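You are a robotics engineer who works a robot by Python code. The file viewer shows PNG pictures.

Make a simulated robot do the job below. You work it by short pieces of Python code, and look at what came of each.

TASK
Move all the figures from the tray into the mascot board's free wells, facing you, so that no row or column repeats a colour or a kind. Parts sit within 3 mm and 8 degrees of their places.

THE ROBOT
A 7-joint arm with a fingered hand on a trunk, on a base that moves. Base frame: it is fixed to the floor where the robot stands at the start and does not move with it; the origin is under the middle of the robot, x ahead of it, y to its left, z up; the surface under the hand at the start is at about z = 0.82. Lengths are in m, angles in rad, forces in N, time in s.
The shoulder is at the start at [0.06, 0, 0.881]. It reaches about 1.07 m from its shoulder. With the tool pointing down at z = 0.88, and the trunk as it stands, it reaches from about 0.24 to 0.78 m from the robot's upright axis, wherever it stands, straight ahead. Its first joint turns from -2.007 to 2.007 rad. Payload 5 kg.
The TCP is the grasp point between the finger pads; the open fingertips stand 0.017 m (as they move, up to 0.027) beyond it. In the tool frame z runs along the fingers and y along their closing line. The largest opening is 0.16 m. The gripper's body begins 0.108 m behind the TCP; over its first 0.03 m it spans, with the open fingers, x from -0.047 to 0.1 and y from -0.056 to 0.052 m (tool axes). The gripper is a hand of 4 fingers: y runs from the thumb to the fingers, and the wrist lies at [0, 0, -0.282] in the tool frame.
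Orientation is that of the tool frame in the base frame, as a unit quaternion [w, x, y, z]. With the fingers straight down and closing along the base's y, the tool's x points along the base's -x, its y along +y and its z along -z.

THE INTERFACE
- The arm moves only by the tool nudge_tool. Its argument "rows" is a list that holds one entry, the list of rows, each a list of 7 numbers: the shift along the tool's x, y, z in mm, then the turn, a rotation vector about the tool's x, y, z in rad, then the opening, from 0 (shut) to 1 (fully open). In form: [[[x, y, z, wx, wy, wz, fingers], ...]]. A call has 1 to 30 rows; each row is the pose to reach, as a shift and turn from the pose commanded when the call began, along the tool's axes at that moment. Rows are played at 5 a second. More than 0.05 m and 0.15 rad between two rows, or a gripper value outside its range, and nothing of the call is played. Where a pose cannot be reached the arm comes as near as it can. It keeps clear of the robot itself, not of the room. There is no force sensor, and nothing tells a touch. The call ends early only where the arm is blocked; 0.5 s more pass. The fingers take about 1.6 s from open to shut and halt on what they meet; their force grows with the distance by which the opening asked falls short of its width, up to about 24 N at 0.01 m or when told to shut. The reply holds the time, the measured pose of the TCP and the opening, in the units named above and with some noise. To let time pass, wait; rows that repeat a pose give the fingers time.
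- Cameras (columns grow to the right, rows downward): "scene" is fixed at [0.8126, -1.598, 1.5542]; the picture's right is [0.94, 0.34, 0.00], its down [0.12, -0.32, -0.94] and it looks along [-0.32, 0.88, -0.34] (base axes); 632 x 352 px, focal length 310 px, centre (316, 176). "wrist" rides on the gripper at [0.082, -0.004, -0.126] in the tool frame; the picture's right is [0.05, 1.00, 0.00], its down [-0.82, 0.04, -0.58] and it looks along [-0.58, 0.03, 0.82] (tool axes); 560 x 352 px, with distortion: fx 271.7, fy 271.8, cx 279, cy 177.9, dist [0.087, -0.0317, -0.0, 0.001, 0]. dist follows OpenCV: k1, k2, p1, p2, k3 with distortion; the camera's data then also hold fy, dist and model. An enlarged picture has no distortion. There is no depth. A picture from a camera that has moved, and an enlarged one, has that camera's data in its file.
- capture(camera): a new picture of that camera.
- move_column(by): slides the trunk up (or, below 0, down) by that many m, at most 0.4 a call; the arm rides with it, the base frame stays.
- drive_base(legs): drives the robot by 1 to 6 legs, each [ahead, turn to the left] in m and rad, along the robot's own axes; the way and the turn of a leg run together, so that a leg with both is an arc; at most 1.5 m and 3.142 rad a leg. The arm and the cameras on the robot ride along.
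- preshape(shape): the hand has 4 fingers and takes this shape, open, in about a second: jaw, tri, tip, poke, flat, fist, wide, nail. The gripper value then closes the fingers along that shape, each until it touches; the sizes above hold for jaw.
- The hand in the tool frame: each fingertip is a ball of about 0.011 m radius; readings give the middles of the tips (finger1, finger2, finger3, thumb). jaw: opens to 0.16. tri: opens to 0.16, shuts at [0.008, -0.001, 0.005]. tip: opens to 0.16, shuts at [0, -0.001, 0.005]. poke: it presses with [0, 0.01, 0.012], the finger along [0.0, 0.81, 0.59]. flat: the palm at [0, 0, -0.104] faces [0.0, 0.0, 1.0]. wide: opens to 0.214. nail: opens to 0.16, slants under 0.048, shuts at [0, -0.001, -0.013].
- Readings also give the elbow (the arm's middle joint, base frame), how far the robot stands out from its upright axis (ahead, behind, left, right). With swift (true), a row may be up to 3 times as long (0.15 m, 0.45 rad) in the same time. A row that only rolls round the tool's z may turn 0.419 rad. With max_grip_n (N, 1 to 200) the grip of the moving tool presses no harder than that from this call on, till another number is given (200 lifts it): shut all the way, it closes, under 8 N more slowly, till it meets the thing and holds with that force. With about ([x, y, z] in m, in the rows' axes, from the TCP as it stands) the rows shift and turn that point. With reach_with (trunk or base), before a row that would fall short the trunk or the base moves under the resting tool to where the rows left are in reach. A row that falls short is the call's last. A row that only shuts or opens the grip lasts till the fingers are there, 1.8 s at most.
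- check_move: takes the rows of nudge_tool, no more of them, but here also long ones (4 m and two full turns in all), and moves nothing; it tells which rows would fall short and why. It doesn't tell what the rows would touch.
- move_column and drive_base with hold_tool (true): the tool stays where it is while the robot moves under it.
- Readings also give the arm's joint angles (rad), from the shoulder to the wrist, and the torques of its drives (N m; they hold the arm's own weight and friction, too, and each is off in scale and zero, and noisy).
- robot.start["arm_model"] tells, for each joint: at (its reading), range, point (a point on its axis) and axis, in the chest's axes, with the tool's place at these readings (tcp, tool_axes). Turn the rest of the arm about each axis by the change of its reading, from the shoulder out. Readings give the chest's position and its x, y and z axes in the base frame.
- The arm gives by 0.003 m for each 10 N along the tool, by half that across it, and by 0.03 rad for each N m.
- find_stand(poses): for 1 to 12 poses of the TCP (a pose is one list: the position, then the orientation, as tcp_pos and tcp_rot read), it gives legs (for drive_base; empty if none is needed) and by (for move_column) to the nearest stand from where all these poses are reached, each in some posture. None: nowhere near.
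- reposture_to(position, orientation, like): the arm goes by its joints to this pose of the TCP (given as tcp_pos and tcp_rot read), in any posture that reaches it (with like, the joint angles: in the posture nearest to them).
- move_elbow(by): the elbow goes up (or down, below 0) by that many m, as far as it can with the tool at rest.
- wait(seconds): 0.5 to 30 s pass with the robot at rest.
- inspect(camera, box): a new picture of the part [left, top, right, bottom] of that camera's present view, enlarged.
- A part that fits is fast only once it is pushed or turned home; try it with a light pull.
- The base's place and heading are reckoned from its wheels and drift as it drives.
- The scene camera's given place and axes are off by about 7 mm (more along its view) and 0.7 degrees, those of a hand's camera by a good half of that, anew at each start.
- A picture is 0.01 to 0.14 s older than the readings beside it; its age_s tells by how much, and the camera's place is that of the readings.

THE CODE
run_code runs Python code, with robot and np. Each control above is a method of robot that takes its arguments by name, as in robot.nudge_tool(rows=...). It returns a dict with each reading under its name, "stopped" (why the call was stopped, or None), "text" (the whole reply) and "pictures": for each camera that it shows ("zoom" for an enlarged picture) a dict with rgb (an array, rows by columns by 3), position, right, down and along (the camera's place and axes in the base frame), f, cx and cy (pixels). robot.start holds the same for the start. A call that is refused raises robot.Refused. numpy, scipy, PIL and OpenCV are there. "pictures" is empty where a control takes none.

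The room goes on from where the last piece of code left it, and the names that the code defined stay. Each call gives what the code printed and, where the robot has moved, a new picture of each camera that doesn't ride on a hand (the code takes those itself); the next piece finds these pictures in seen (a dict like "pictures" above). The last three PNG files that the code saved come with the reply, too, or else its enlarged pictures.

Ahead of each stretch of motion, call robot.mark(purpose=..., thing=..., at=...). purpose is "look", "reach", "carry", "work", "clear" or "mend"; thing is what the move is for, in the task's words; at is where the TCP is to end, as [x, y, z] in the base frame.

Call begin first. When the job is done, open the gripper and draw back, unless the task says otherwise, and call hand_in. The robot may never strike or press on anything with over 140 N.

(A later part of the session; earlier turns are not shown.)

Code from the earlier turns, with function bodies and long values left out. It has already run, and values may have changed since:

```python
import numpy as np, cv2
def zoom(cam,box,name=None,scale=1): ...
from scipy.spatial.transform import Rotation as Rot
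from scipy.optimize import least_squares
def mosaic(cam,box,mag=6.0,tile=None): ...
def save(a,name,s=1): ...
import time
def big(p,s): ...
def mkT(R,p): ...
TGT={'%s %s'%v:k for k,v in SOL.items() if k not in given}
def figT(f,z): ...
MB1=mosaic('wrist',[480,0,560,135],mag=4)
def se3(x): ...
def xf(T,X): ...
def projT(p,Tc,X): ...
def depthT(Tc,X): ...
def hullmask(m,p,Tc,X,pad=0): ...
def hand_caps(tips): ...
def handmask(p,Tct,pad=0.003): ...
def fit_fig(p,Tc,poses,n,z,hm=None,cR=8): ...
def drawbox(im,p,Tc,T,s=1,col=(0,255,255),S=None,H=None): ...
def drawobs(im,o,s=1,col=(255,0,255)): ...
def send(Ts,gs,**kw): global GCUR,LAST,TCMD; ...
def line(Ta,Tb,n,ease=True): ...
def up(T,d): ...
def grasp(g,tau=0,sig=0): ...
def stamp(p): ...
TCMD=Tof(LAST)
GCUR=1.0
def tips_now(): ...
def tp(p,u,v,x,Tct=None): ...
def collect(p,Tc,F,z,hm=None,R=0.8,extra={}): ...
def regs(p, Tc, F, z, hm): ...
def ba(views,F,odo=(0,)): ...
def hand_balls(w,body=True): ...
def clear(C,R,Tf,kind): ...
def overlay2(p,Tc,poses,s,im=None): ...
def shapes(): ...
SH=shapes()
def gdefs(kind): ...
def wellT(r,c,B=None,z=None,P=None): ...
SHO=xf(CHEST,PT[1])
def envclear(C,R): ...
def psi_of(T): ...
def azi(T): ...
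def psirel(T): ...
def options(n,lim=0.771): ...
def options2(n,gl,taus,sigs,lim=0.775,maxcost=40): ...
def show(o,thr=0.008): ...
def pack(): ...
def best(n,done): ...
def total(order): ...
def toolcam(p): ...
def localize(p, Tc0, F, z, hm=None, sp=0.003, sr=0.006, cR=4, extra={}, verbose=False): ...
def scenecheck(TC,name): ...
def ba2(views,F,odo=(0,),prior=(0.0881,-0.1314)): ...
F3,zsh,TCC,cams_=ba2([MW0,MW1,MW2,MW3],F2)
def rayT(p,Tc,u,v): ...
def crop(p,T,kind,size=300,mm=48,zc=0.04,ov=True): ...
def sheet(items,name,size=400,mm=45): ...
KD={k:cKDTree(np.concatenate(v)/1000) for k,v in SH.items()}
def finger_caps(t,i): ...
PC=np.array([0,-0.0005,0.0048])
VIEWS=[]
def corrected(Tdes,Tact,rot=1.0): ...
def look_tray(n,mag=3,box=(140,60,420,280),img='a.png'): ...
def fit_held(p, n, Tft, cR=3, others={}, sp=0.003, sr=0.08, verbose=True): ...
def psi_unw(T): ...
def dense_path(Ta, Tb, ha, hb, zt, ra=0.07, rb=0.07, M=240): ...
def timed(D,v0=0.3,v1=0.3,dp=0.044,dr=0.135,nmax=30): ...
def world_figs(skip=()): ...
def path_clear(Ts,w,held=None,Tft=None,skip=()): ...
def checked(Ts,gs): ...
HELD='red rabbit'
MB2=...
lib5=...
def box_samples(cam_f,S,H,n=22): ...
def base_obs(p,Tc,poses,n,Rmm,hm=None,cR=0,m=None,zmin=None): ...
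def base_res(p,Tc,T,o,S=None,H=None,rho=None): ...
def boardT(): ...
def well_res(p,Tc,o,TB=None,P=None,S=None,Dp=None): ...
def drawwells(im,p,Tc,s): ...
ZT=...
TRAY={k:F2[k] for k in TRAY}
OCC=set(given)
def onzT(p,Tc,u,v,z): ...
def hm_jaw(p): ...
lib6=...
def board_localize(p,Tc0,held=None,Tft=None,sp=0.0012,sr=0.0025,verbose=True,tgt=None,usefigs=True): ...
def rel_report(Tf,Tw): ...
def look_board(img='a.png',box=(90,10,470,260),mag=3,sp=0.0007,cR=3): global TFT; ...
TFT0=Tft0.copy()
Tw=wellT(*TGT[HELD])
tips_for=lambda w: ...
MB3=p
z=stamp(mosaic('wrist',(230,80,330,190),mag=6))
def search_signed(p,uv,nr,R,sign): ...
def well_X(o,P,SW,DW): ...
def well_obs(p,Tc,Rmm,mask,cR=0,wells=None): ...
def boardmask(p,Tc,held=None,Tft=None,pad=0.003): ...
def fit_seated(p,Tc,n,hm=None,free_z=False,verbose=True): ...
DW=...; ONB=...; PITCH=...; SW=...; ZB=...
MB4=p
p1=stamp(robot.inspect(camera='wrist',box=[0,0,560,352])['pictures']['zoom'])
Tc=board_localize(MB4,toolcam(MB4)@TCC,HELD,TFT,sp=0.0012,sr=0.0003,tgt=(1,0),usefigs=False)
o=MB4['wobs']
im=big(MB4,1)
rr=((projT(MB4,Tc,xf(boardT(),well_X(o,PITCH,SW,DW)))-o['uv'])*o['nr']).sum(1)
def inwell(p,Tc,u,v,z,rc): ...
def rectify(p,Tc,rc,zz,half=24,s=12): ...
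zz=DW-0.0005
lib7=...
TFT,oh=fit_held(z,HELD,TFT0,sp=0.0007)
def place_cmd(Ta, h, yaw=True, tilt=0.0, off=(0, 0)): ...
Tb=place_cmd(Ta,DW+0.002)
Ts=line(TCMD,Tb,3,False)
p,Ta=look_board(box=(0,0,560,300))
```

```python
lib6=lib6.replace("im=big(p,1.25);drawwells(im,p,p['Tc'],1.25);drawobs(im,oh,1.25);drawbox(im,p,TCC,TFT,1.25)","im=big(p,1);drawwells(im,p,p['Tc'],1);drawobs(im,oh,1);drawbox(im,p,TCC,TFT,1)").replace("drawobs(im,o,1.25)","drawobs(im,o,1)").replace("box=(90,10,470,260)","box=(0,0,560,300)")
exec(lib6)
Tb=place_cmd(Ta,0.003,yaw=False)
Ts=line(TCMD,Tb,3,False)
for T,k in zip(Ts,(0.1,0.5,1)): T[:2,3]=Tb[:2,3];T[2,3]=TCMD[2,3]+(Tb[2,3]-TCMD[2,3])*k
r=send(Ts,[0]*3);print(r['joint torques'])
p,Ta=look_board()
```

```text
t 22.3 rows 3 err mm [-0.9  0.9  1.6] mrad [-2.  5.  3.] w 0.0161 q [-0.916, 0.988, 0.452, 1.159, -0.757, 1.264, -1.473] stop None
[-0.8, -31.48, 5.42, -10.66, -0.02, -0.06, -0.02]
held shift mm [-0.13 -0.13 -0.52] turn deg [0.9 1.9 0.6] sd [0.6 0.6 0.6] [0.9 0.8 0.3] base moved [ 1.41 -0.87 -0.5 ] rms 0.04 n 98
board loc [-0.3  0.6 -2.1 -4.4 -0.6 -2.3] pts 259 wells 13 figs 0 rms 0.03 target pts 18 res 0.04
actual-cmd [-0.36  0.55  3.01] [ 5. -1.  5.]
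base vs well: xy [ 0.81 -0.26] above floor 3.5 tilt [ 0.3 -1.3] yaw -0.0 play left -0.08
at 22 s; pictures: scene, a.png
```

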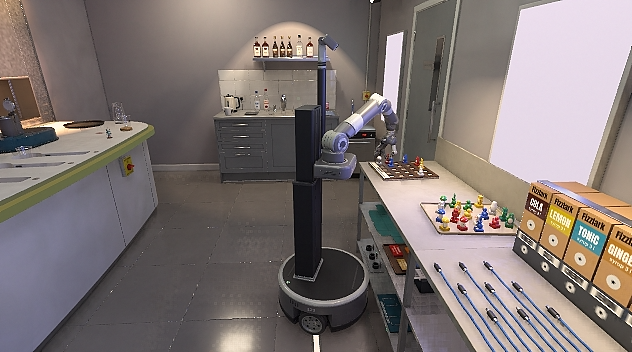

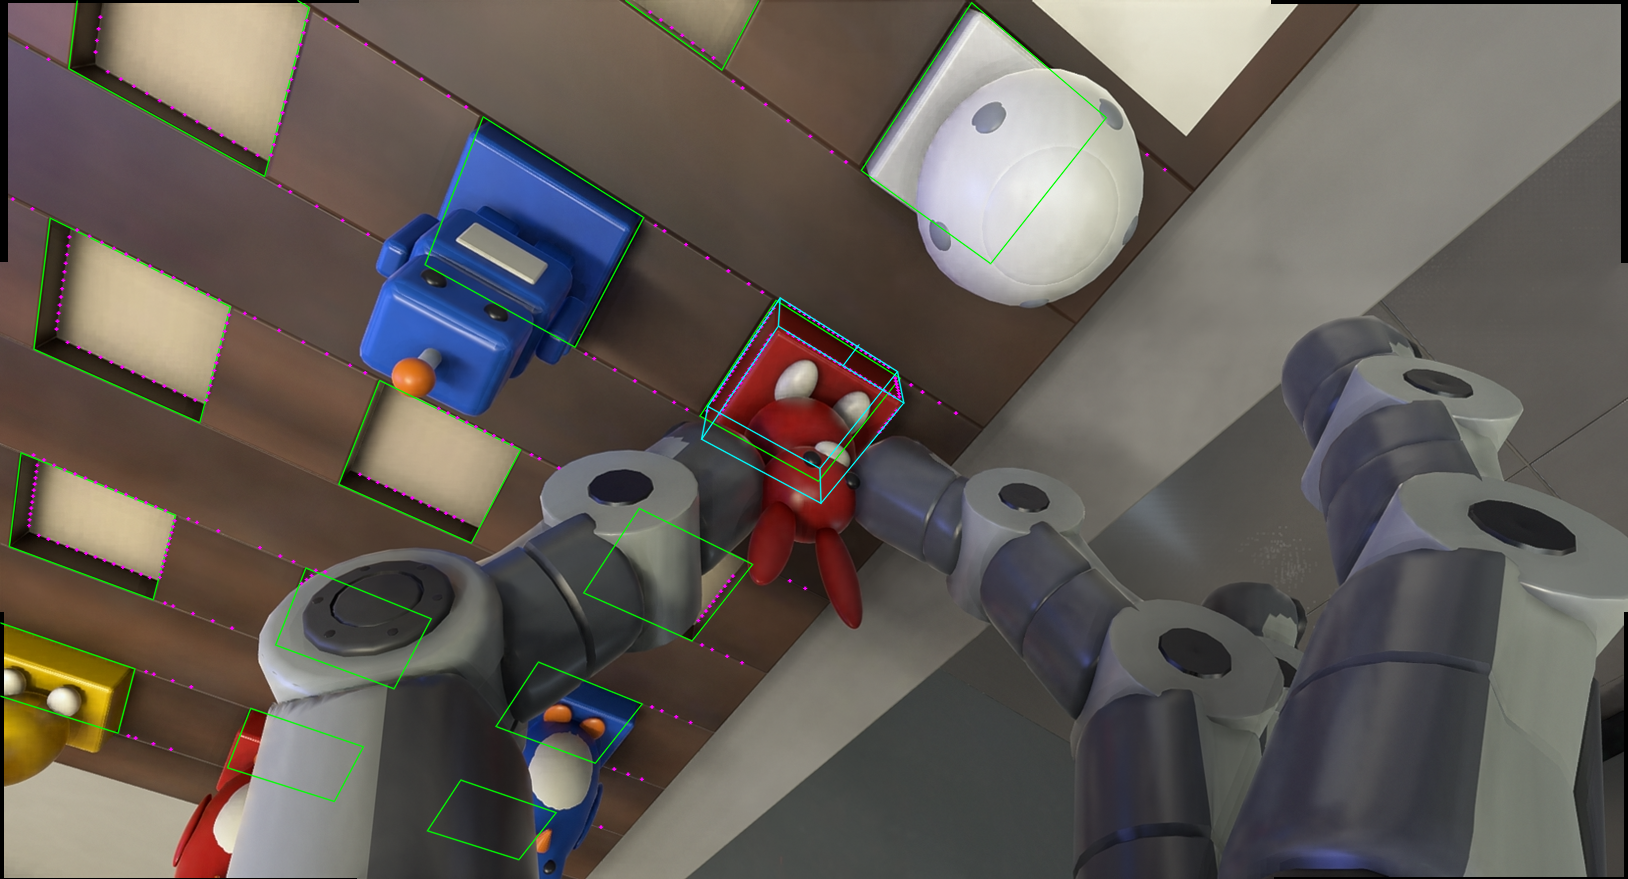

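```python
Tb=up(TCMD,-0.0037)
r=send(line(TCMD,Tb,2,False)+[Tb],[0,0,0.225]);print(r['fingertips'])
def after_release(n,img='a.png'):
    global HELD
    OCC.add(TGT[n]);ONB[n]=wellT(*TGT[n]);HELD=None
    p=stamp(mosaic('wrist',(0,0,560,300),mag=3))
    p['Tc']=board_localize(p,toolcam(p)@TCC,usefigs=True)
    Ta=p['Tc']@np.linalg.inv(TCC);p['Ta']=Ta
    fit_seated(p,p['Tc'],n,free_z=True);T,o=fit_seated(p,p['Tc'],n);ONB[n]=T
    print('in tool vs held',np.round(((np.linalg.inv(Ta)@T)[:3,3]-TFT[:3,3])*1000,2),'vs at grasp',np.round(((np.linalg.inv(Ta)@T)[:3,3]-TFT0[:3,3])*1000,2))
    if img:
        im=big(p,2);drawbox(im,p,p['Tc'],T,2);drawobs(im,o,2);save(im[350:1350,1100:2200],img)
    return p,Ta
p,Ta=after_release('red rabbit')
H1=zoom('scene',[355,136,460,195],'b.png',2)
```

```text
t 24.2 rows 3 err mm [-0.6  0.3  2.3] mrad [0. 4. 3.] w 0.0346 q [-0.915, 0.993, 0.452, 1.161, -0.757, 1.255, -1.47] stop None
[[0.0293, 0.1234, -0.0138], [0.0005, 0.0271, 0.0063], [-0.0303, 0.122, -0.0118], [0.0, -0.0296, 0.0044]]
board loc [-0.4  1.3 -1.4 -4.2 -1.3 -2.1] pts 250 wells 12 figs 0 rms 0.03 
red rabbit in well: xy [0.68 0.27] z 1.69 yaw 0.4 n 61 rms 0.05
red rabbit in well: xy [-0.19 -0.36] z 0.00 yaw 0.2 n 61 rms 0.13
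in tool vs held [-0.63 -0.03 -0.4 ] vs at grasp [ 0.78 -0.9  -0.9 ]
at 24 s; pictures: scene, a.png, b.png
```

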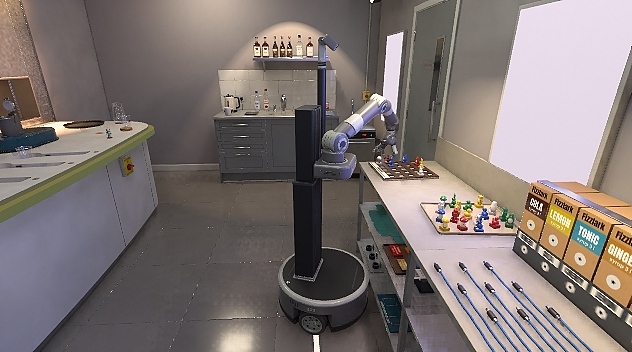

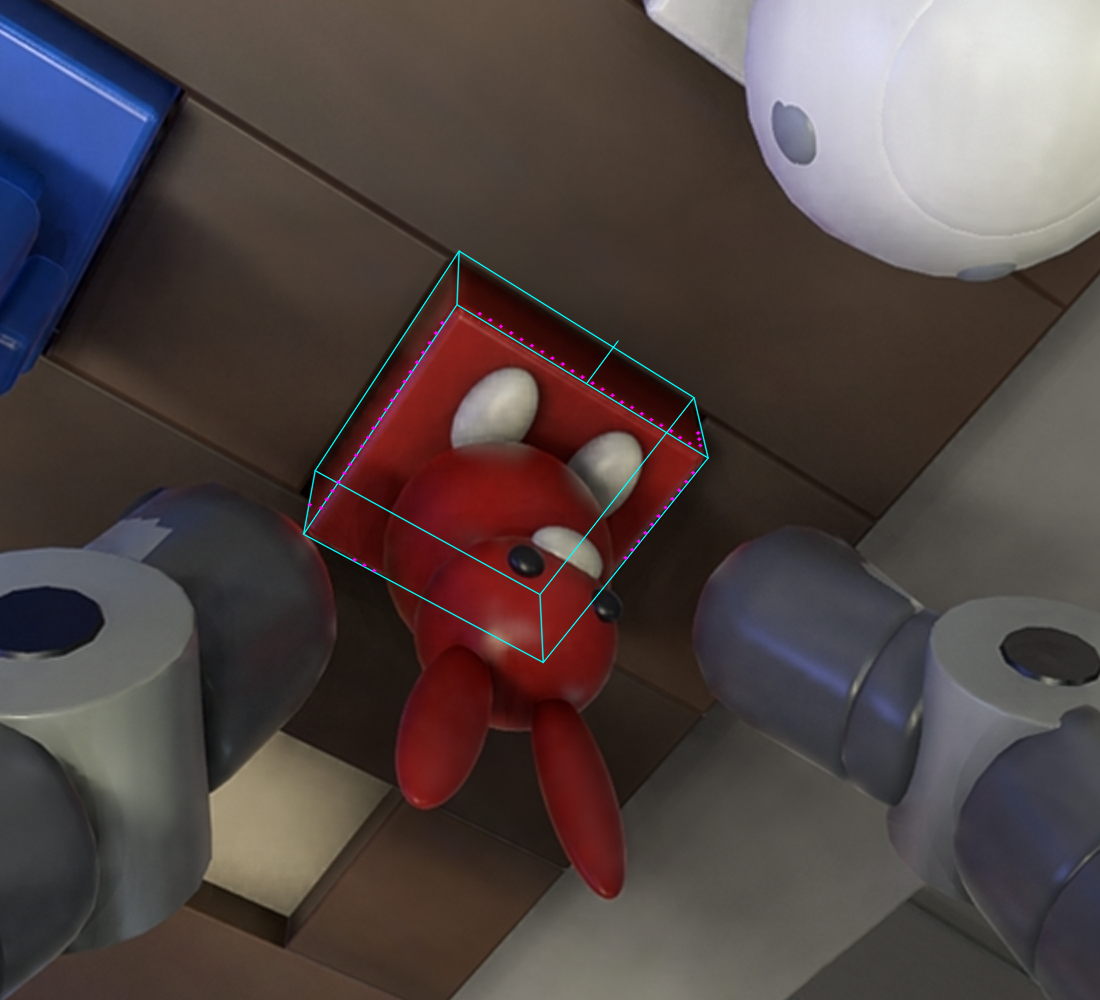

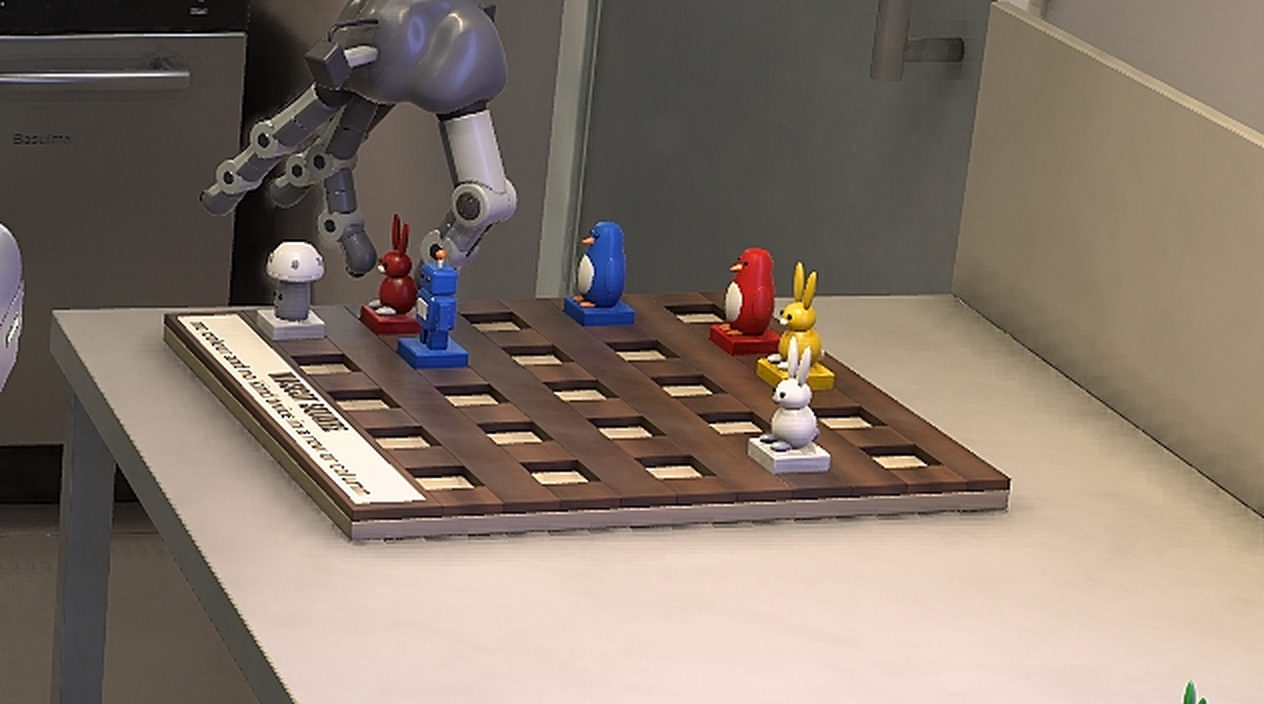

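```python
lib5=lib5.replace("N[K==2]=O[K==2]/2**0.5","N[K==2]=O[K==2]*[1,1,-0.6]")
_src=lib5[:lib5.index('# wells: board frame')];exec(_src)
T,o=fit_seated(p,p['Tc'],'red rabbit',free_z=True);ONB['red rabbit']=wellT(1,0);T,o=fit_seated(p,p['Tc'],'red rabbit');ONB['red rabbit']=T
for q,n_ in ((MB4,'blue robot'),(MB4,'white mushroom'),(MB2,'yellow rabbit'),(MB1,'white rabbit')): fit_seated(q,q['Tc'],n_)
_fc=finger_caps
def finger_caps(t,i):
    if i in (0,2):
        t=np.array(t);x=t[0];k=(0.125-t[1])/0.029
        h2=np.array([x,0.101-0.017*k,-0.036+0.011*k]);h1=np.array([x,0.075-0.009*k,-0.064+0.005*k]);b=np.array([x,0.04,-0.11])
        return [(t,h2,0.011,0.012),(h2,h1,0.012,0.013),(h1,b,0.013,0.013)]
    return _fc(t,i)
def hand_balls(w,body=True,sag=True):
    caps=hand_caps(np.array([[0.03,0.1245,-0.015],[0,w/2+0.011,0.006],[-0.03,0.1245,-0.015],[0,-w/2-0.013,0.004]]))
    if sag:
        for x in (0.03,-0.03): caps+=finger_caps([x,0.094,0.004],0)[:2]+finger_caps([x,0.110,-0.003],0)[:1]
    C=[];R=[]
    for a,b,ra,rb in caps:
        for k in np.linspace(0,1,6): C.append(a+(b-a)*k);R.append(ra+(rb-ra)*k)
    if body: C+=[[0.092,-0.004,-0.136],[0,0,-0.155],[-0.06,0,-0.135],[0,0,-0.22],[0,0,-0.28]];R+=[0.026,0.058,0.022,0.045,0.05]
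    return np.array(C),np.array(R)
def gdefs(kind):
    sym=lambda L:[c for c in L]+[c+180 for c in L]
    if kind=='mushroom': return [(c,(0,0,46),17.1,45,0) for c in range(0,360,15)]
    if kind=='rabbit': return [(c,(1.7,0,46.2),9.4,36,abs(c%180-90)*0.03) for c in sym(range(45,136,15))]
    if kind=='duck': return [(c,(4.7,0,46.2),9.7,32,abs(c%180-90)*0.1) for c in sym(range(60,121,15))]
    if kind=='robot': return [(c,(0,0,58.5),9.5,31,0) for c in (90,270)]+[(c,(0,0,57.5),7.5,28,2) for c in (0,180)]
    if kind=='penguin': return [(c,(0,0,55),10.3,33,abs(c%180-90)*0.05) for c in sym(range(45,136,15))]+[(c,(0,0,50.5),10.8,35,5) for c in sym((30,150))]+[(c,(0,0,34),14,44,6) for c in (0,180)]
names=list(TRAY)
def options3(n,gl,taus,sigs,lim=0.773,slack=12):
    k=n.split()[1];Tp=figT(TRAY[n],ZT);Tw=wellT(*TGT[n]);out=[];cand=[]
    for g in gl:
        for tau in taus:
            for sig in sigs:
                G=grasp(g,tau,sig);A=Tp@G;B=Tw@G
                dA,dB=[np.linalg.norm(xf(T,[0,0,-0.282])-SHO) for T in (A,B)]
                if max(dA,dB)>lim: continue
                pa,pb=np.degrees(psirel(A)),np.degrees(psirel(B))
                if max(pa,pb)>45 or min(pa,pb)<-255: continue
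                rot=abs(np.degrees(psi_unw(B)-psi_unw(A)))
                if rot>195: continue
                cost=g[4]+abs(tau)*0.35+abs(sig)*(0.6 if k in('duck','rabbit') else 1.0)+max(0,rot-180)*0.2+max(0,max(dA,dB)-0.765)*400
                cand.append((cost,g,tau,sig,G,pa,pb,dA,dB,psi_unw(A),psi_unw(B)))
    if not cand: return []
    c0=min(c[0] for c in cand);HB={}
    for cost,g,tau,sig,G,pa,pb,dA,dB,ya,yb in sorted(cand,key=lambda c:c[0])[:260]:
        if cost>c0+slack: break
        if g[3] not in HB: HB[g[3]]=hand_balls(g[3]/1000)
        C,R=HB[g[3]]
        Cf=xf(G,C);Cf=np.concatenate([Cf+[0,0,d] for d in (0,0.008,0.016,0.03)]);Rf=np.tile(R,4)
        Ca,Cb=xf(Tp,Cf),xf(Tw,Cf);low=Cf[:,2]-Rf<0.095
        own=clear(Cf[low],Rf[low],np.eye(4),k)
        if own<0.003: continue
        env=min(envclear(Ca,Rf),envclear(Cb,Rf),(Ca[:,2]-Rf).min()-0.836)
        fx=min([env]+[clear(Cb[low],Rf[low],T,m.split()[1]) for m,T in ONB.items() if np.linalg.norm(T[:3,3]-Tw[:3,3])<0.19])
        if fx<0.004: continue
        ca=np.array([clear(Ca[low],Rf[low],figT(TRAY[m],ZT),m.split()[1]) if m!=n and np.linalg.norm(TRAY[m][:2]-TRAY[n][:2])<0.19 else 1 for m in names])
        cb=np.array([clear(Cb[low],Rf[low],wellT(*TGT[m]),m.split()[1]) if m!=n and np.linalg.norm(np.subtract(TGT[m],TGT[n]))<2.8 else 1 for m in names])
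        out.append(dict(g=g,tau=tau,sig=sig,cost=cost,ca=ca,cb=cb,fx=fx,own=own,pa=pa,pb=pb,dA=dA,dB=dB,ya=ya,yb=yb))
    return out
t0=time.time();OPT={}
for n in names:
    hard=n in('red duck','green duck','green penguin','white penguin','green robot','blue duck','white robot','yellow robot')
    OPT[n]=options3(n,gdefs(n.split()[1]),range(-36,37,2) if hard else range(-20,21,4),range(-20,21,4) if hard else (-8,0,8))
    print(n,len(OPT[n]),round(min([x['cost'] for x in OPT[n]],default=-1),1))
print(time.time()-t0)
```

```text
red rabbit in well: xy [-0.39 -0.45] z -0.07 yaw 0.3 n 62 rms 0.04
red rabbit in well: xy [-0.34 -0.42] z -0.00 yaw 0.3 n 62 rms 0.04
blue robot in well: xy [0.2  0.12] z 0.00 yaw -0.2 n 52 rms 0.14
white mushroom in well: xy [0.26 0.32] z 0.00 yaw 0.3 n 45 rms 0.06
yellow rabbit in well: xy [-0.17  0.2 ] z -0.00 yaw -0.1 n 69 rms 0.06
white rabbit in well: xy [ 0.02 -0.07] z 0.00 yaw 0.2 n 67 rms 0.03
green mushroom 249 0.0
white robot 44 2.0
blue mushroom 157 0.0
red robot 28 0.0
yellow penguin 145 0.0
yellow duck 107 0.0
red mushroom 126 0.0
blue rabbit 117 1.4
white duck 94 0.0
red duck 42 11.0
blue duck 191 3.9
green duck 75 8.4
green rabbit 161 0.0
yellow robot 77 2.4
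white penguin 125 9.8
green robot 43 9.1
green penguin 24 16.2
yellow mushroom 103 0.0
71.87769985198975
at 24 s; pictures: none, as the robot has not moved
```

```python
def plan(first=None,reps=3,iters=3000,bias={}):
    rem=[n for n in names if n in TRAY]
    P={n:{k:np.array([o[k] for o in OPT[n]]) for k in('cost','ca','cb','fx','ya','yb')} for n in rem};cache={}
    gone=frozenset(n for n in names if n not in TRAY)
    def cands(n,done):
        key=(n,done)
        if key not in cache:
            m=np.array([x in done for x in names]);p=P[n]
            ca=np.where(m[None],1,p['ca']).min(1);cb=np.minimum(np.where(m[None],p['cb'],1).min(1),p['fx'])
            c=p['cost']+0.25*np.maximum(0,13-ca*1e3)**2+0.25*np.maximum(0,13-cb*1e3)**2
            i=np.argsort(c)[:10];cache[key]=(c[i],i,ca[i],cb[i],p['ya'][i],p['yb'][i])
        return cache[key]
    y0=psi_unw(TCMD)
    def total(order,ret=False):
        done=gone;acc=np.zeros(1);yb=np.array([y0]);back=[]
        for k,n in enumerate(order):
            c,i,ca,cb,ya,yb2=cands(n,done);d=np.abs(ya[:,None]-yb[None]);M=acc[None]+1.0*d+8*np.maximum(0,d-2.6)
            j=M.argmin(1);acc=M.min(1)+c+bias.get(n,0)*k;yb=yb2;back.append((n,j,i,ca,cb));done=done|{n}
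        if not ret: return acc.min()
        a=acc.argmin();out=[]
        for n,j,i,ca,cb in back[::-1]: out.append((n,OPT[n][i[a]],ca[a],cb[a]));a=j[a]
        return out[::-1]
    rng=np.random.default_rng(1);b=(1e9,None);k0=1 if first else 0
    for rep in range(reps):
        order=([first] if first else [])+[str(x) for x in rng.permutation([n for n in rem if n!=first])];cur=total(order)
        if cur<b[0]: b=(cur,order)
        for it in range(iters if len(rem)-k0>1 else 0):
            o_=list(order);i,j=rng.integers(k0,len(rem),2);o_.insert(j,o_.pop(i));c=total(o_)
            if c<cur+(-np.log(rng.random()))*4*(1-it/iters)**2: order,cur=o_,c
            if cur<b[0]: b=(cur,order)
    out=total(b[1],True);print(b[0])
    for n,o_,ca,cb in out: print('%-16s'%n,TGT[n],o_['g'][:2],o_['tau'],o_['sig'],'clear %.0f %.0f own %.0f yaw %d %d rel %d %d reach %.3f %.3f'%(ca*1e3,cb*1e3,o_['own']*1e3,np.degrees(o_['ya']),np.degrees(o_['yb']),o_['pa'],o_['pb'],o_['dA'],o_['dB']))
    return [n for n,*_ in out],{n:o_ for n,o_,*_ in out}
t0=time.time();ORDER,PLAN=plan(bias={'green duck':0.5,'green penguin':0.2,'green robot':0.3,'red duck':0.3});print(time.time()-t0)
```

```text
116.82080439684577
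red duck         (3, 3) (120, (4.7, 0, 46.2)) 12 -20 clear 15 12 own 5 yaw -21 -117 rel -8 -177 reach 0.762 0.747
green penguin    (2, 4) (60, (0, 0, 55)) -36 -12 clear 12 14 own 6 yaw -136 -188 rel -124 -254 reach 0.764 0.575
blue rabbit      (2, 3) (45, (1.7, 0, 46.2)) -4 0 clear 15 20 own 9 yaw -212 -196 rel -199 -252 reach 0.756 0.629
green robot      (3, 2) (90, (0, 0, 58.5)) -24 0 clear 16 11 own 5 yaw -172 -151 rel -170 -213 reach 0.767 0.628
white penguin    (1, 2) (225, (0, 0, 55)) -20 0 clear 25 15 own 7 yaw -139 -16 rel -138 -70 reach 0.766 0.638
white duck       (2, 1) (90, (4.7, 0, 46.2)) 0 0 clear 11 12 own 7 yaw -167 -151 rel -158 -216 reach 0.765 0.704
yellow mushroom  (3, 1) (225, (0, 0, 46)) 0 0 clear 21 21 own 6 yaw -187 -16 rel -167 -78 reach 0.646 0.764
blue duck        (0, 2) (270, (4.7, 0, 46.2)) 4 -4 clear 23 12 own 7 yaw -57 28 rel -56 -38 reach 0.766 0.527
yellow robot     (2, 0) (270, (0, 0, 58.5)) 6 0 clear 62 20 own 4 yaw 28 28 rel 20 -41 reach 0.766 0.728
yellow duck      (1, 4) (75, (4.7, 0, 46.2)) 0 0 clear 18 23 own 7 yaw -52 -166 rel -47 -218 reach 0.723 0.543
blue mushroom    (4, 4) (210, (0, 0, 46)) 0 0 clear 24 14 own 6 yaw -167 -31 rel -154 -76 reach 0.605 0.740
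red mushroom     (2, 2) (45, (0, 0, 46)) 4 0 clear 37 11 own 6 yaw -101 -196 rel -87 -254 reach 0.710 0.675
white robot      (4, 3) (180, (0, 0, 57.5)) 0 0 clear 30 18 own 7 yaw -204 -61 rel -201 -111 reach 0.591 0.763
yellow penguin   (0, 3) (90, (0, 0, 55)) 0 0 clear 33 18 own 4 yaw -98 -151 rel -98 -212 reach 0.673 0.520
green mushroom   (1, 3) (45, (0, 0, 46)) 0 0 clear 16 18 own 6 yaw -152 -196 rel -156 -254 reach 0.603 0.577
green rabbit     (0, 1) (60, (1.7, 0, 46.2)) 0 0 clear 24 11 own 8 yaw -195 -181 rel -200 -253 reach 0.656 0.602
red robot        (0, 4) (180, (0, 0, 57.5)) 0 0 clear 114 12 own 7 yaw -194 -61 rel -185 -115 reach 0.665 0.487
green duck       (4, 0) (270, (4.7, 0, 46.2)) 24 0 clear 1000 11 own 7 yaw -57 28 rel -70 -39 reach 0.679 0.761
7.932155132293701
at 24 s; pictures: none, as the robot has not moved
```

```python
def add_vis(n,o):
    Tw=wellT(*TGT[n]);cam=xf(up(Tw,0.010)@grasp(o['g'],o['tau'],o['sig']),TCC[:3,3])
    P=xf(Tw,np.array([(a,b,0.012) for a in(-1,0,1) for b in(-1,0,1) if (a,b)!=(0,0)])*[0.0175,0.0175,1])
    s=np.linspace(0.1,0.75,26);X=P[:,None]+(cam-P)[:,None]*s[None,:,None]
    def occ(T,k):
        if np.linalg.norm(T[:2,3]-Tw[:2,3])>0.16: return 0
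        d,_=KD[k].query(xf(np.linalg.inv(T),X.reshape(-1,3)));return int((d.reshape(8,-1).min(1)<0.003).sum())
    o['vb']=np.array([occ(wellT(*TGT[m]),m.split()[1]) if m!=n else 0 for m in names]);o['vf']=sum(occ(T,m.split()[1]) for m,T in ONB.items() if m not in names)
OPT['green duck']=options3('green duck',gdefs('duck'),range(-36,37,2),range(-12,13,4),slack=14)
for n in names:
    for o in OPT[n]: add_vis(n,o)
import inspect as _i
def plan(first=None,reps=3,iters=3000,bias={}):
    rem=[n for n in names if n in TRAY]
    P={n:{k:np.array([o[k] for o in OPT[n]]) for k in('cost','ca','cb','fx','ya','yb','vb','vf')} for n in rem};cache={}
    gone=frozenset(n for n in names if n not in TRAY)
    def cands(n,done):
        key=(n,done)
        if key not in cache:
            m=np.array([x in done for x in names]);p=P[n]
            ca=np.where(m[None],1,p['ca']).min(1);cb=np.minimum(np.where(m[None],p['cb'],1).min(1),p['fx']);v=(p['vb']*m[None]).sum(1)+p['vf']
            c=p['cost']+0.25*np.maximum(0,13-ca*1e3)**2+0.25*np.maximum(0,13-cb*1e3)**2+2.5*v
            i=np.argsort(c)[:12];cache[key]=(c[i],i,ca[i],cb[i],p['ya'][i],p['yb'][i],v[i])
        return cache[key]
    y0=psi_unw(TCMD)
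    def total(order,ret=False):
        done=gone;acc=np.zeros(1);yb=np.array([y0]);back=[]
        for k,n in enumerate(order):
            c,i,ca,cb,ya,yb2,v=cands(n,done);d=np.abs(ya[:,None]-yb[None]);M=acc[None]+1.0*d+8*np.maximum(0,d-2.6)
            j=M.argmin(1);acc=M.min(1)+c+bias.get(n,0)*k;yb=yb2;back.append((n,j,i,ca,cb,v));done=done|{n}
        if not ret: return acc.min()
        a=acc.argmin();out=[]
        for n,j,i,ca,cb,v in back[::-1]: out.append((n,OPT[n][i[a]],ca[a],cb[a],v[a]));a=j[a]
        return out[::-1]
    rng=np.random.default_rng(1);b=(1e9,None);k0=1 if first else 0
    for rep in range(reps):
        order=([first] if first else [])+[str(x) for x in rng.permutation([n for n in rem if n!=first])];cur=total(order)
        if cur<b[0]: b=(cur,order)
        for it in range(iters if len(rem)-k0>1 else 0):
            o_=list(order);i,j=rng.integers(k0,len(rem),2);o_.insert(j,o_.pop(i));c=total(o_)
            if c<cur+(-np.log(rng.random()))*4*(1-it/iters)**2: order,cur=o_,c
            if cur<b[0]: b=(cur,order)
    out=total(b[1],True);print(b[0])
    for n,o_,ca,cb,v in out: print('%-16s'%n,TGT[n],o_['g'][:2],o_['tau'],o_['sig'],'clear %.0f %.0f own %.0f hid %d yaw %d %d rel %d %d reach %.3f %.3f'%(ca*1e3,cb*1e3,o_['own']*1e3,v,np.degrees(o_['ya']),np.degrees(o_['yb']),o_['pa'],o_['pb'],o_['dA'],o_['dB']))
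    return [n for n,*_ in out],{n:o_ for n,o_,*_ in out}
ORDER,PLAN=plan('yellow robot',reps=5,iters=4000)
```

```text
117.05819245686308
yellow robot     (2, 0) (270, (0, 0, 58.5)) 6 0 clear 31 34 own 4 hid 0 yaw 28 28 rel 20 -41 reach 0.766 0.728
red duck         (3, 3) (120, (4.7, 0, 46.2)) 12 -20 clear 15 12 own 5 hid 0 yaw -21 -117 rel -8 -177 reach 0.762 0.747
white duck       (2, 1) (120, (4.7, 0, 46.2)) 0 0 clear 10 17 own 7 hid 0 yaw -137 -121 rel -128 -186 reach 0.765 0.704
green penguin    (2, 4) (60, (0, 0, 55)) -36 -12 clear 12 14 own 6 hid 0 yaw -136 -188 rel -124 -254 reach 0.764 0.575
blue rabbit      (2, 3) (45, (1.7, 0, 46.2)) -4 0 clear 26 20 own 9 hid 0 yaw -212 -196 rel -199 -252 reach 0.756 0.629
green robot      (3, 2) (90, (0, 0, 58.5)) -24 0 clear 16 11 own 5 hid 0 yaw -172 -151 rel -170 -213 reach 0.767 0.628
white penguin    (1, 2) (225, (0, 0, 55)) -20 0 clear 56 10 own 7 hid 0 yaw -139 -16 rel -138 -70 reach 0.766 0.638
red mushroom     (2, 2) (45, (0, 0, 46)) 4 0 clear 29 19 own 6 hid 0 yaw -101 -196 rel -87 -254 reach 0.710 0.675
yellow mushroom  (3, 1) (225, (0, 0, 46)) 0 0 clear 21 21 own 6 hid 0 yaw -187 -16 rel -167 -78 reach 0.646 0.764
blue duck        (0, 2) (270, (4.7, 0, 46.2)) 4 -4 clear 23 12 own 7 hid 0 yaw -57 28 rel -56 -38 reach 0.766 0.527
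yellow penguin   (0, 3) (90, (0, 0, 55)) 0 0 clear 21 18 own 4 hid 0 yaw -98 -151 rel -98 -212 reach 0.673 0.520
blue mushroom    (4, 4) (210, (0, 0, 46)) 0 0 clear 24 14 own 6 hid 0 yaw -167 -31 rel -154 -76 reach 0.605 0.740
yellow duck      (1, 4) (75, (4.7, 0, 46.2)) 0 0 clear 18 23 own 7 hid 0 yaw -52 -166 rel -47 -218 reach 0.723 0.543
white robot      (4, 3) (180, (0, 0, 57.5)) 0 0 clear 30 18 own 7 hid 0 yaw -204 -61 rel -201 -111 reach 0.591 0.763
green mushroom   (1, 3) (45, (0, 0, 46)) 0 0 clear 16 18 own 6 hid 0 yaw -152 -196 rel -156 -254 reach 0.603 0.577
green rabbit     (0, 1) (60, (1.7, 0, 46.2)) 0 0 clear 24 11 own 8 hid 0 yaw -195 -181 rel -200 -253 reach 0.656 0.602
red robot        (0, 4) (180, (0, 0, 57.5)) 0 0 clear 114 12 own 7 hid 0 yaw -194 -61 rel -185 -115 reach 0.665 0.487
green duck       (4, 0) (270, (4.7, 0, 46.2)) 24 0 clear 1000 11 own 7 hid 2 yaw -57 28 rel -70 -39 reach 0.679 0.761
at 24 s; pictures: none, as the robot has not moved
```

```python
lib8=r'''
OFF={'tray':np.array([-0.0003,0.001,0.001]),'board':np.array([-0.0002,0.0002,0.002])}
def shift(T,d): T=T.copy();T[:3,3]+=d;return T
def best_path(Tb,w,held,Tft,skip,zts,has,hbs,need=0.008,v0=0.3,v1=0.25):
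    import io,contextlib
    best=None
    for zt in zts:
        for ha in has:
            for hb in hbs:
                Ts=timed(dense_path(TCMD,Tb,ha,hb,max(zt,TCMD[2,3],Tb[2,3])),v0,v1)
                if len(Ts)>30: continue
                if max(np.linalg.norm(xf(T,[0,0,-0.282])-SHO) for T in Ts)>0.7785: continue
                with contextlib.redirect_stdout(io.StringIO()) as s: c=path_clear(Ts,w,held,Tft,skip)
                if best is None or c>best[0]: best=(c,Ts,s.getvalue())
                if c>=need: print(s.getvalue().strip());return c,Ts
    if best is None: raise RuntimeError('no path')
    print(best[2].strip());return best[:2]
def retreat(n,rise=0.05,open_first=None):
    robot.mark(purpose='clear',thing=n,at=[float(x) for x in up(TCMD,rise)[:3,3]])
    Ts=line(TCMD,up(TCMD,rise),3);gs=[GCUR]*3
    if open_first is not None: Ts=[TCMD.copy()]+Ts;gs=[open_first]*4
    assert checked(Ts,gs)
    return send(Ts,gs)
def go_pick(n,hover=0.03,need=0.009):
    global CUR,GR
    o=PLAN[n];CUR=n;GR=grasp(o['g'],o['tau'],o['sig']);g=o['g'][3]/160
    Tg=figT(TRAY[n],ZT)@GR;Tb=shift(up(Tg,hover),-OFF['tray'])
    c,Ts=best_path(Tb,max(g,GCUR)*0.16,None,None,(n,),(0.965,0.98,0.995),(0.015,0.0),(0.03,0.015,0.0),need)
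    gs=list(GCUR+(g-GCUR)*np.clip((np.arange(len(Ts))-3)/6,0,1))
    assert c>0.006 and checked(Ts,gs)
    robot.mark(purpose='reach',thing=n,at=[float(x) for x in Tg[:3,3]])
    send(Ts,gs)
def look_pick(n,img='a.png',closed=False):
    p=stamp(mosaic('wrist',(20,0,540,330),mag=3));hm=handmask(p,TCC,0.002);p['hm']=hm
    poses={k:figT(v,ZT) for k,v in TRAY.items()};Tc0=toolcam(p)@TCC
    others={k:v for k,v in TRAY.items() if k!=n}
    Tc=localize(p,Tc0,TRAY,ZT,hm,0.0012,0.0025,4,verbose=not closed)
    if closed and sum(o['n']!=n for o in p['obs'])>=3: Tc=localize(p,Tc0,others,ZT,hm,0.0012,0.0025,4,extra={n:poses[n]},verbose=True)
    p['Tc']=Tc;f,o=fit_fig(p,Tc,poses,n,ZT,hm,3);Ta=Tc@np.linalg.inv(TCC);p['Ta']=Ta
    print('fig vs map',np.round((f-TRAY[n])*[1000,1000,57.3],2),'rms %.2f n %d'%(o['rms'],len(o['w'])),'actual-cmd',np.round((Ta[:3,3]-TCMD[:3,3])*1000,1),np.round(Rot.from_matrix(Ta[:3,:3]@TCMD[:3,:3].T).as_rotvec()*1000,0))
    if img:
        im=big(p,1)
        for k in TRAY:
            if depthT(Tc,poses[k][:3,3])[0]>0.05: drawbox(im,p,Tc,figT(f,ZT) if k==n else poses[k],1)
        drawobs(im,o,1);save(im,img)
    VIEWS.append({k:v for k,v in p.items() if k not in('rgb','lab','gx','gy','bad','hm')})
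    return p,Ta,f
def do_grip(n,Ta,f,force=6):
    global TFT0,TFT,HELD
    o=PLAN[n];Tg=corrected(figT(f,ZT)@GR,Ta,0.5)
    Ts=line(TCMD,Tg,4)
    for T,k in zip(Ts,(0.6,1,1,1)): T[:2,3]=TCMD[:2,3]+(Tg[:2,3]-TCMD[:2,3])*k
    g0=GCUR;g1=min(g0,(2*o['g'][2]+9)/160)
    r=send(Ts+[Tg],[g0,g0,(g0+g1)/2,g1,0.0],max_grip_n=force);print('tips',r['fingertips'])
    p,Ta,f2=look_pick(n,None,True)
    TFT0=np.linalg.inv(Ta)@figT(f2,ZT)
    print('pinch point in tool',np.round(xf(TFT0,np.array(o['g'][1])/1000)*1000,2))
    TFT,oh=fit_held(p,n,TFT0,sp=0.0007);HELD=n
    im=big(p,2);drawbox(im,p,TCC,TFT,2);drawobs(im,oh,2);save(im[350:1350,1000:2100],'b.png')
    return p
def go_place(h=0.005,need=0.009):
    n=HELD;Tw=wellT(*TGT[n]);Tn=np.linalg.inv(TFT0)
    Tb=shift(up(Tw,DW+h)@Tn,-OFF['board']);dz=Tb[2,3]-(ZB+DW+h)
    c,Ts=best_path(Tb,0.021 if n.split()[1]!='mushroom' else 0.035,n,TFT0,(),(0.932+dz,0.942+dz,0.925+dz),(0.06,0.045,0.03,0.015),(0.05,0.035,0.02),need,0.25,0.2)
    assert c>0.006 and checked(Ts,[0]*len(Ts))
    robot.mark(purpose='carry',thing=n,at=[float(x) for x in (Tw@Tn)[:3,3]])
    r=send(Ts,[0]*len(Ts));del TRAY[n];print('tips',r['fingertips'])
'''
exec(lib8)
MEAS={'red rabbit','blue robot','white mushroom','yellow rabbit','white rabbit','red penguin','blue penguin'}
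retreat('red rabbit')
go_pick('yellow robot')
p,Ta,f=look_pick('yellow robot')
```

```text
t 25.3 rows 3 err mm [-1.6  0.5 -0.1] mrad [1. 3. 3.] w 0.0348 q [-0.915, 0.929, 0.459, 1.145, -0.759, 1.346, -1.517] stop None
path rows 23 clear 16.5 mm ('red rabbit', 0) env 42 reach 0.770
t 30.3 rows 23 err mm [-1.  -0.4  0.4] mrad [2. 0. 2.] w 0.0307 q [0.051, 1.203, 0.269, 0.602, -0.656, 1.494, -2.307] stop None
loc 5 [ 0.1839  0.0425  0.7667  0.6872 -2.4861 -1.4027] rms 0.10939432673511663
fig vs map [-0.07 -0.08 -0.09] rms 0.02 n 84 actual-cmd [ 1.   0.1 -1. ] [-2. -2. -0.]
at 30 s; pictures: scene, a.png
```

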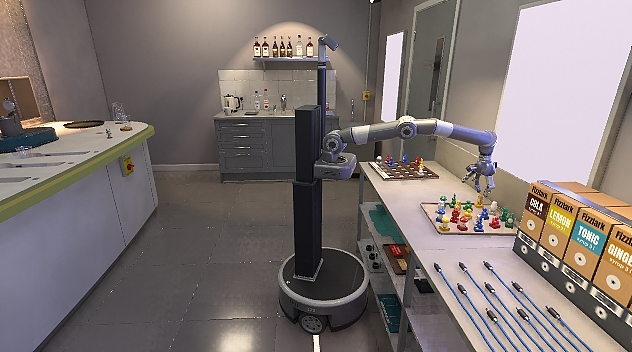

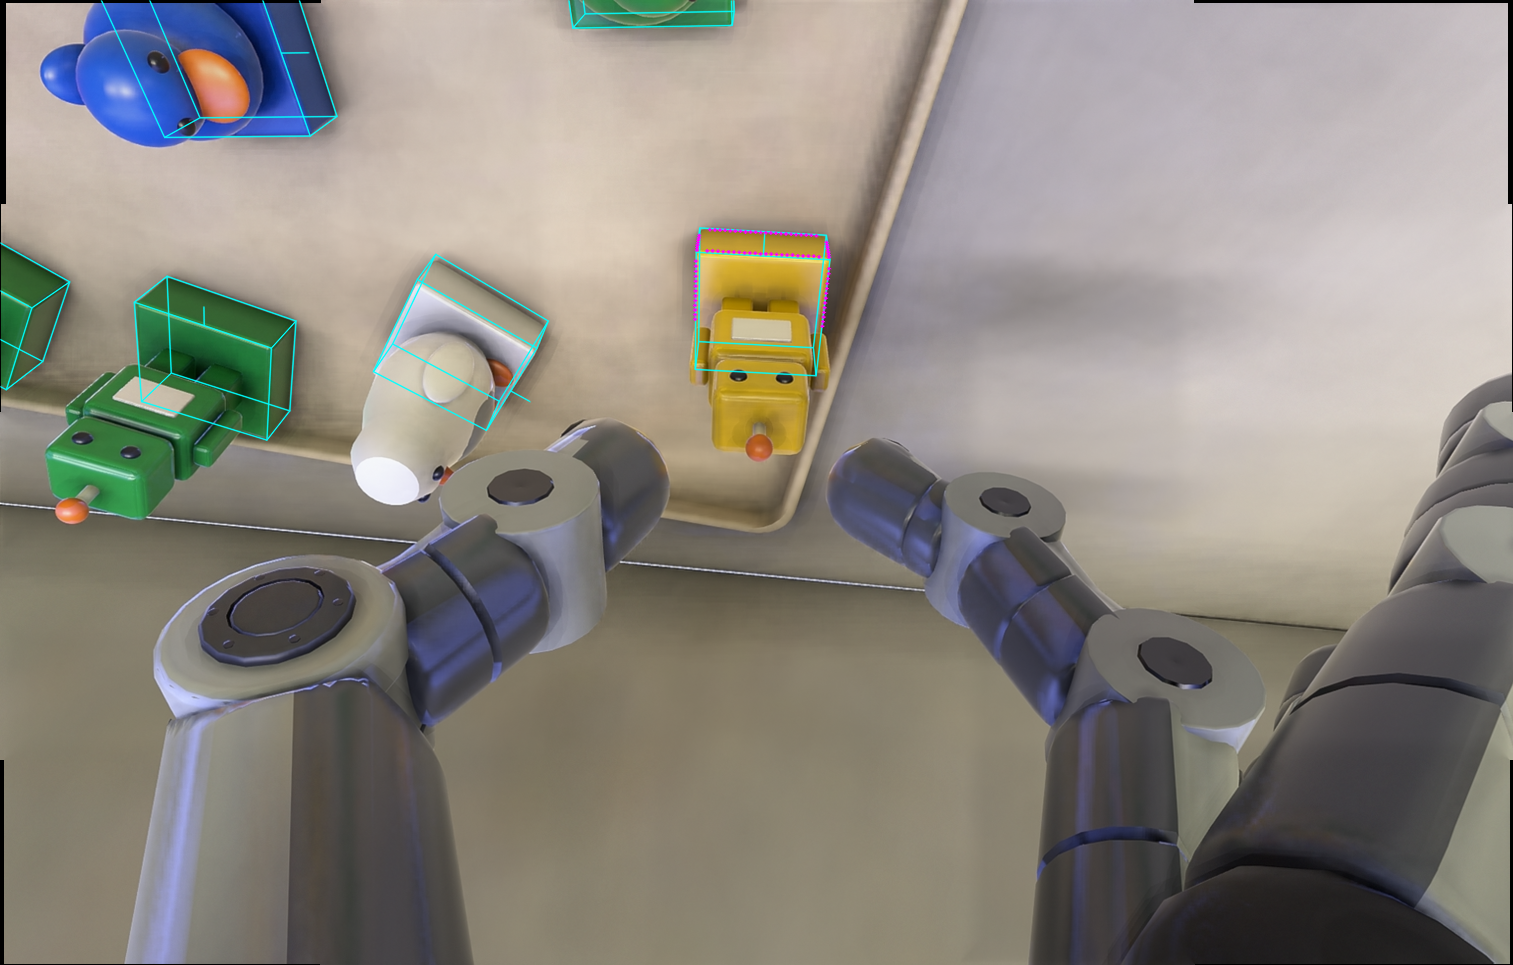

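```python
p=do_grip('yellow robot',Ta,f)
```

```text
t 32.6 rows 5 err mm [-0.7  1.1 -0.3] mrad [ 1. -1.  3.] w 0.0168 q [0.056, 1.216, 0.274, 0.646, -0.641, 1.422, -2.272] stop None
tips [[0.031, 0.1096, -0.0018], [0.0004, 0.0193, 0.0056], [-0.0307, 0.1121, -0.0049], [-0.0002, -0.0203, 0.0043]]
loc 3 [  1.7588  -1.6169   0.7164  -0.0924  -6.3197 -12.2912] rms 0.07909960463560625
fig vs map [-1.19 -0.57  0.6 ] rms 0.02 n 86 actual-cmd [-0.4  1.3 -2.2] [-12.  -8.   6.]
pinch point in tool [ 0.42 -2.08  3.64]
held shift mm [0.03 0.51 0.12] turn deg [ 0.7 -0.1  0.2] sd [0.6 0.6 0.4] [0.9 0.8 0.4] base moved [-0.05 -0.17  0.11] rms 0.01 n 86
at 33 s; pictures: scene, b.png
```

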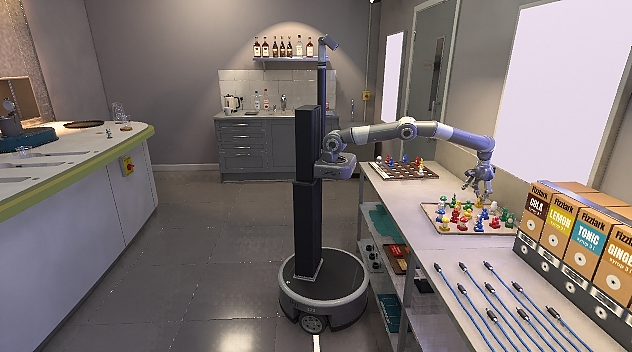

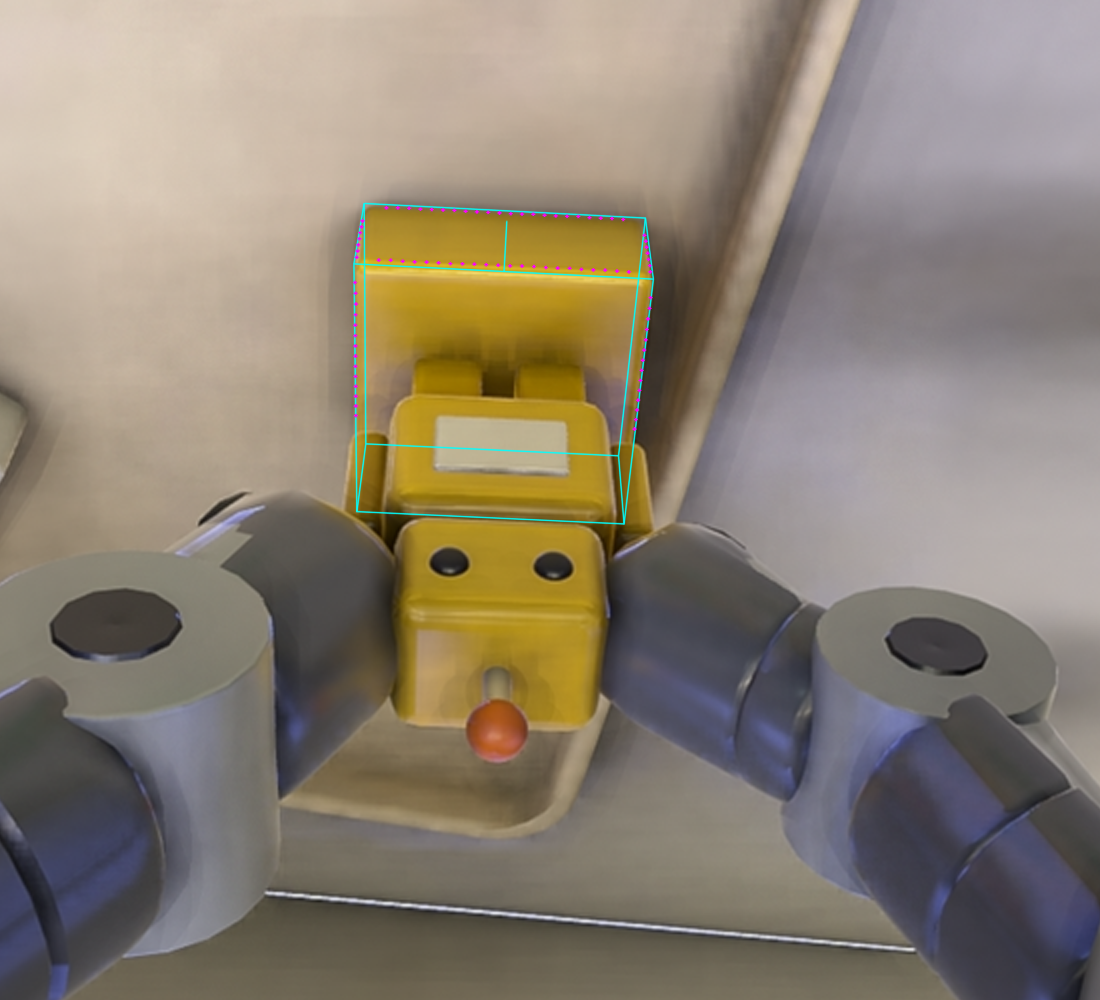

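```python
def localize(p,Tc0,F,z,hm=None,sp=0.003,sr=0.006,cR=4,extra={},verbose=False):
    poses={k:figT(v,z) for k,v in F.items()};poses.update(extra);obs=[]
    for n in F:
        f,o=fit_fig(p,Tc0,poses,n,z,hm,cR)
        if f is not None and len(o['w'])>=40 and o['rms']<0.3:
            if n.startswith('white'): o['w']=o['w']*0.4
            obs.append(o)
    def res(x):
        Tc=Tc0@se3(x);out=[]
        for o in obs:
            r=base_res(p,Tc,poses[o['n']],o)/0.3;out.append(0.3*np.sign(r)*np.sqrt(2*(np.sqrt(1+r*r)-1)))
        return np.concatenate(out+[x/np.array([sp]*3+[sr]*3)])
    s=least_squares(res,np.zeros(6),x_scale=1e-3);p['obs']=obs
    if verbose: print('loc',len(obs),np.round(s.x*1000,1),'rms %.2f'%(np.sqrt(np.median(s.fun**2))*1.48))
    return Tc0@se3(s.x)
def fit_held(p,n,Tft,cR=3,others={},sp=0.0007,sr=0.06,verbose=True,zmin=None,mask=None):
    hm=p.get('hm');hm=handmask(p,TCC,0.002) if hm is None else hm
    if mask is not None: hm=hm|mask
    k=n.split()[1];x=np.zeros(6);Tp=mkT(np.eye(3),PC);pp=np.array(PLAN[n]['g'][1])/1000
    ym=0.5*(p['tips'][1,1]+p['tips'][3,1]+0.001)*0.5-0.0002
    mk=lambda x:Tp@se3(x)@np.linalg.inv(Tp)@Tft
    def res(x):
        r=base_res(p,TCC,mk(x),o)/0.2
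        return np.r_[0.7*np.sign(r)*np.sqrt(2*(np.sqrt(1+r*r)-1)),x/np.array([sp,0.003,sp]+[sr]*3),(xf(mk(x),pp)[1]-ym)/0.0005]
    for it,R in enumerate((1.5,1.0,0.7,0.5)):
        T=mk(x);m=np.zeros(hm.shape,np.uint8)
        for part in SH[k][1:]: hullmask(m,p,TCC,xf(T,part/1000),0.0015*p['f']/0.18)
        o=base_obs(p,TCC,{n:T},n,R,hm,cR if it==0 else 0,m=m,zmin=zmin)
        s=least_squares(res,x,x_scale=[1e-3]*3+[.02]*3);x=s.x
    T=mk(x)
    if verbose: print('held shift mm',np.round(x[:3]*1e3,2),'turn deg',np.round(np.degrees(x[3:]),1),'base moved',np.round((T[:3,3]-Tft[:3,3])*1e3,2),'rms %.2f n %d'%(np.sqrt(np.median(s.fun[:-7]**2))*1.48*0.2/0.7,len(o['w'])))
    return T,o
p,Ta,f2=look_pick('yellow robot',None,True);TFT0=np.linalg.inv(Ta)@figT(f2,ZT);print(xf(TFT0,np.array(PLAN[HELD]['g'][1])/1000)*1000)
TFT0,oh=fit_held(p,HELD,TFT0)
go_place()
p,Ta=look_board()
```

```text
loc 3 [ 0.1 -0.  -0.5 -0.   0.3 -1.6] rms 0.09
fig vs map [-0.12  0.09  0.15] rms 0.06 n 86 actual-cmd [ 0.2  1.1 -0.2] [-2. -1.  2.]
[-0.2095 -1.5274  5.5965]
held shift mm [-0.11  1.03 -1.14] turn deg [1.4 0.6 0.4] base moved [ 0.51 -0.35 -1.24] rms 0.03 n 86
path rows 25 clear 17.1 mm ('white rabbit', 15) env 43 reach 0.770
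t 38.2 rows 25 err mm [-2.5 -0.4  2.2] mrad [5. 3. 4.] w 0.0168 q [-0.97, 1.007, 0.316, 1.016, -0.714, 1.25, -1.026] stop None
tips [[0.0303, 0.1048, 0.0009], [0.0004, 0.0193, 0.0056], [-0.0299, 0.0953, 0.0048], [-0.0002, -0.0203, 0.0043]]
held shift mm [-0.03  0.01 -0.61] turn deg [ 0.5  0.1 -0.1] base moved [ 0.05 -0.48 -0.63] rms 0.04 n 86
board loc [ 0.2  0.8  0.1 -1.1  0.  -1.1] pts 420 wells 15 figs 3 rms 0.04 target pts 36 res 0.13
actual-cmd [-1.07  0.54  3.57] [ 5. -0.  4.]
base vs well: xy [ 0.54 -0.48] above floor 13.9 tilt [0.2 0.1] yaw 0.2 play left 0.12
at 38 s; pictures: scene, a.png
```

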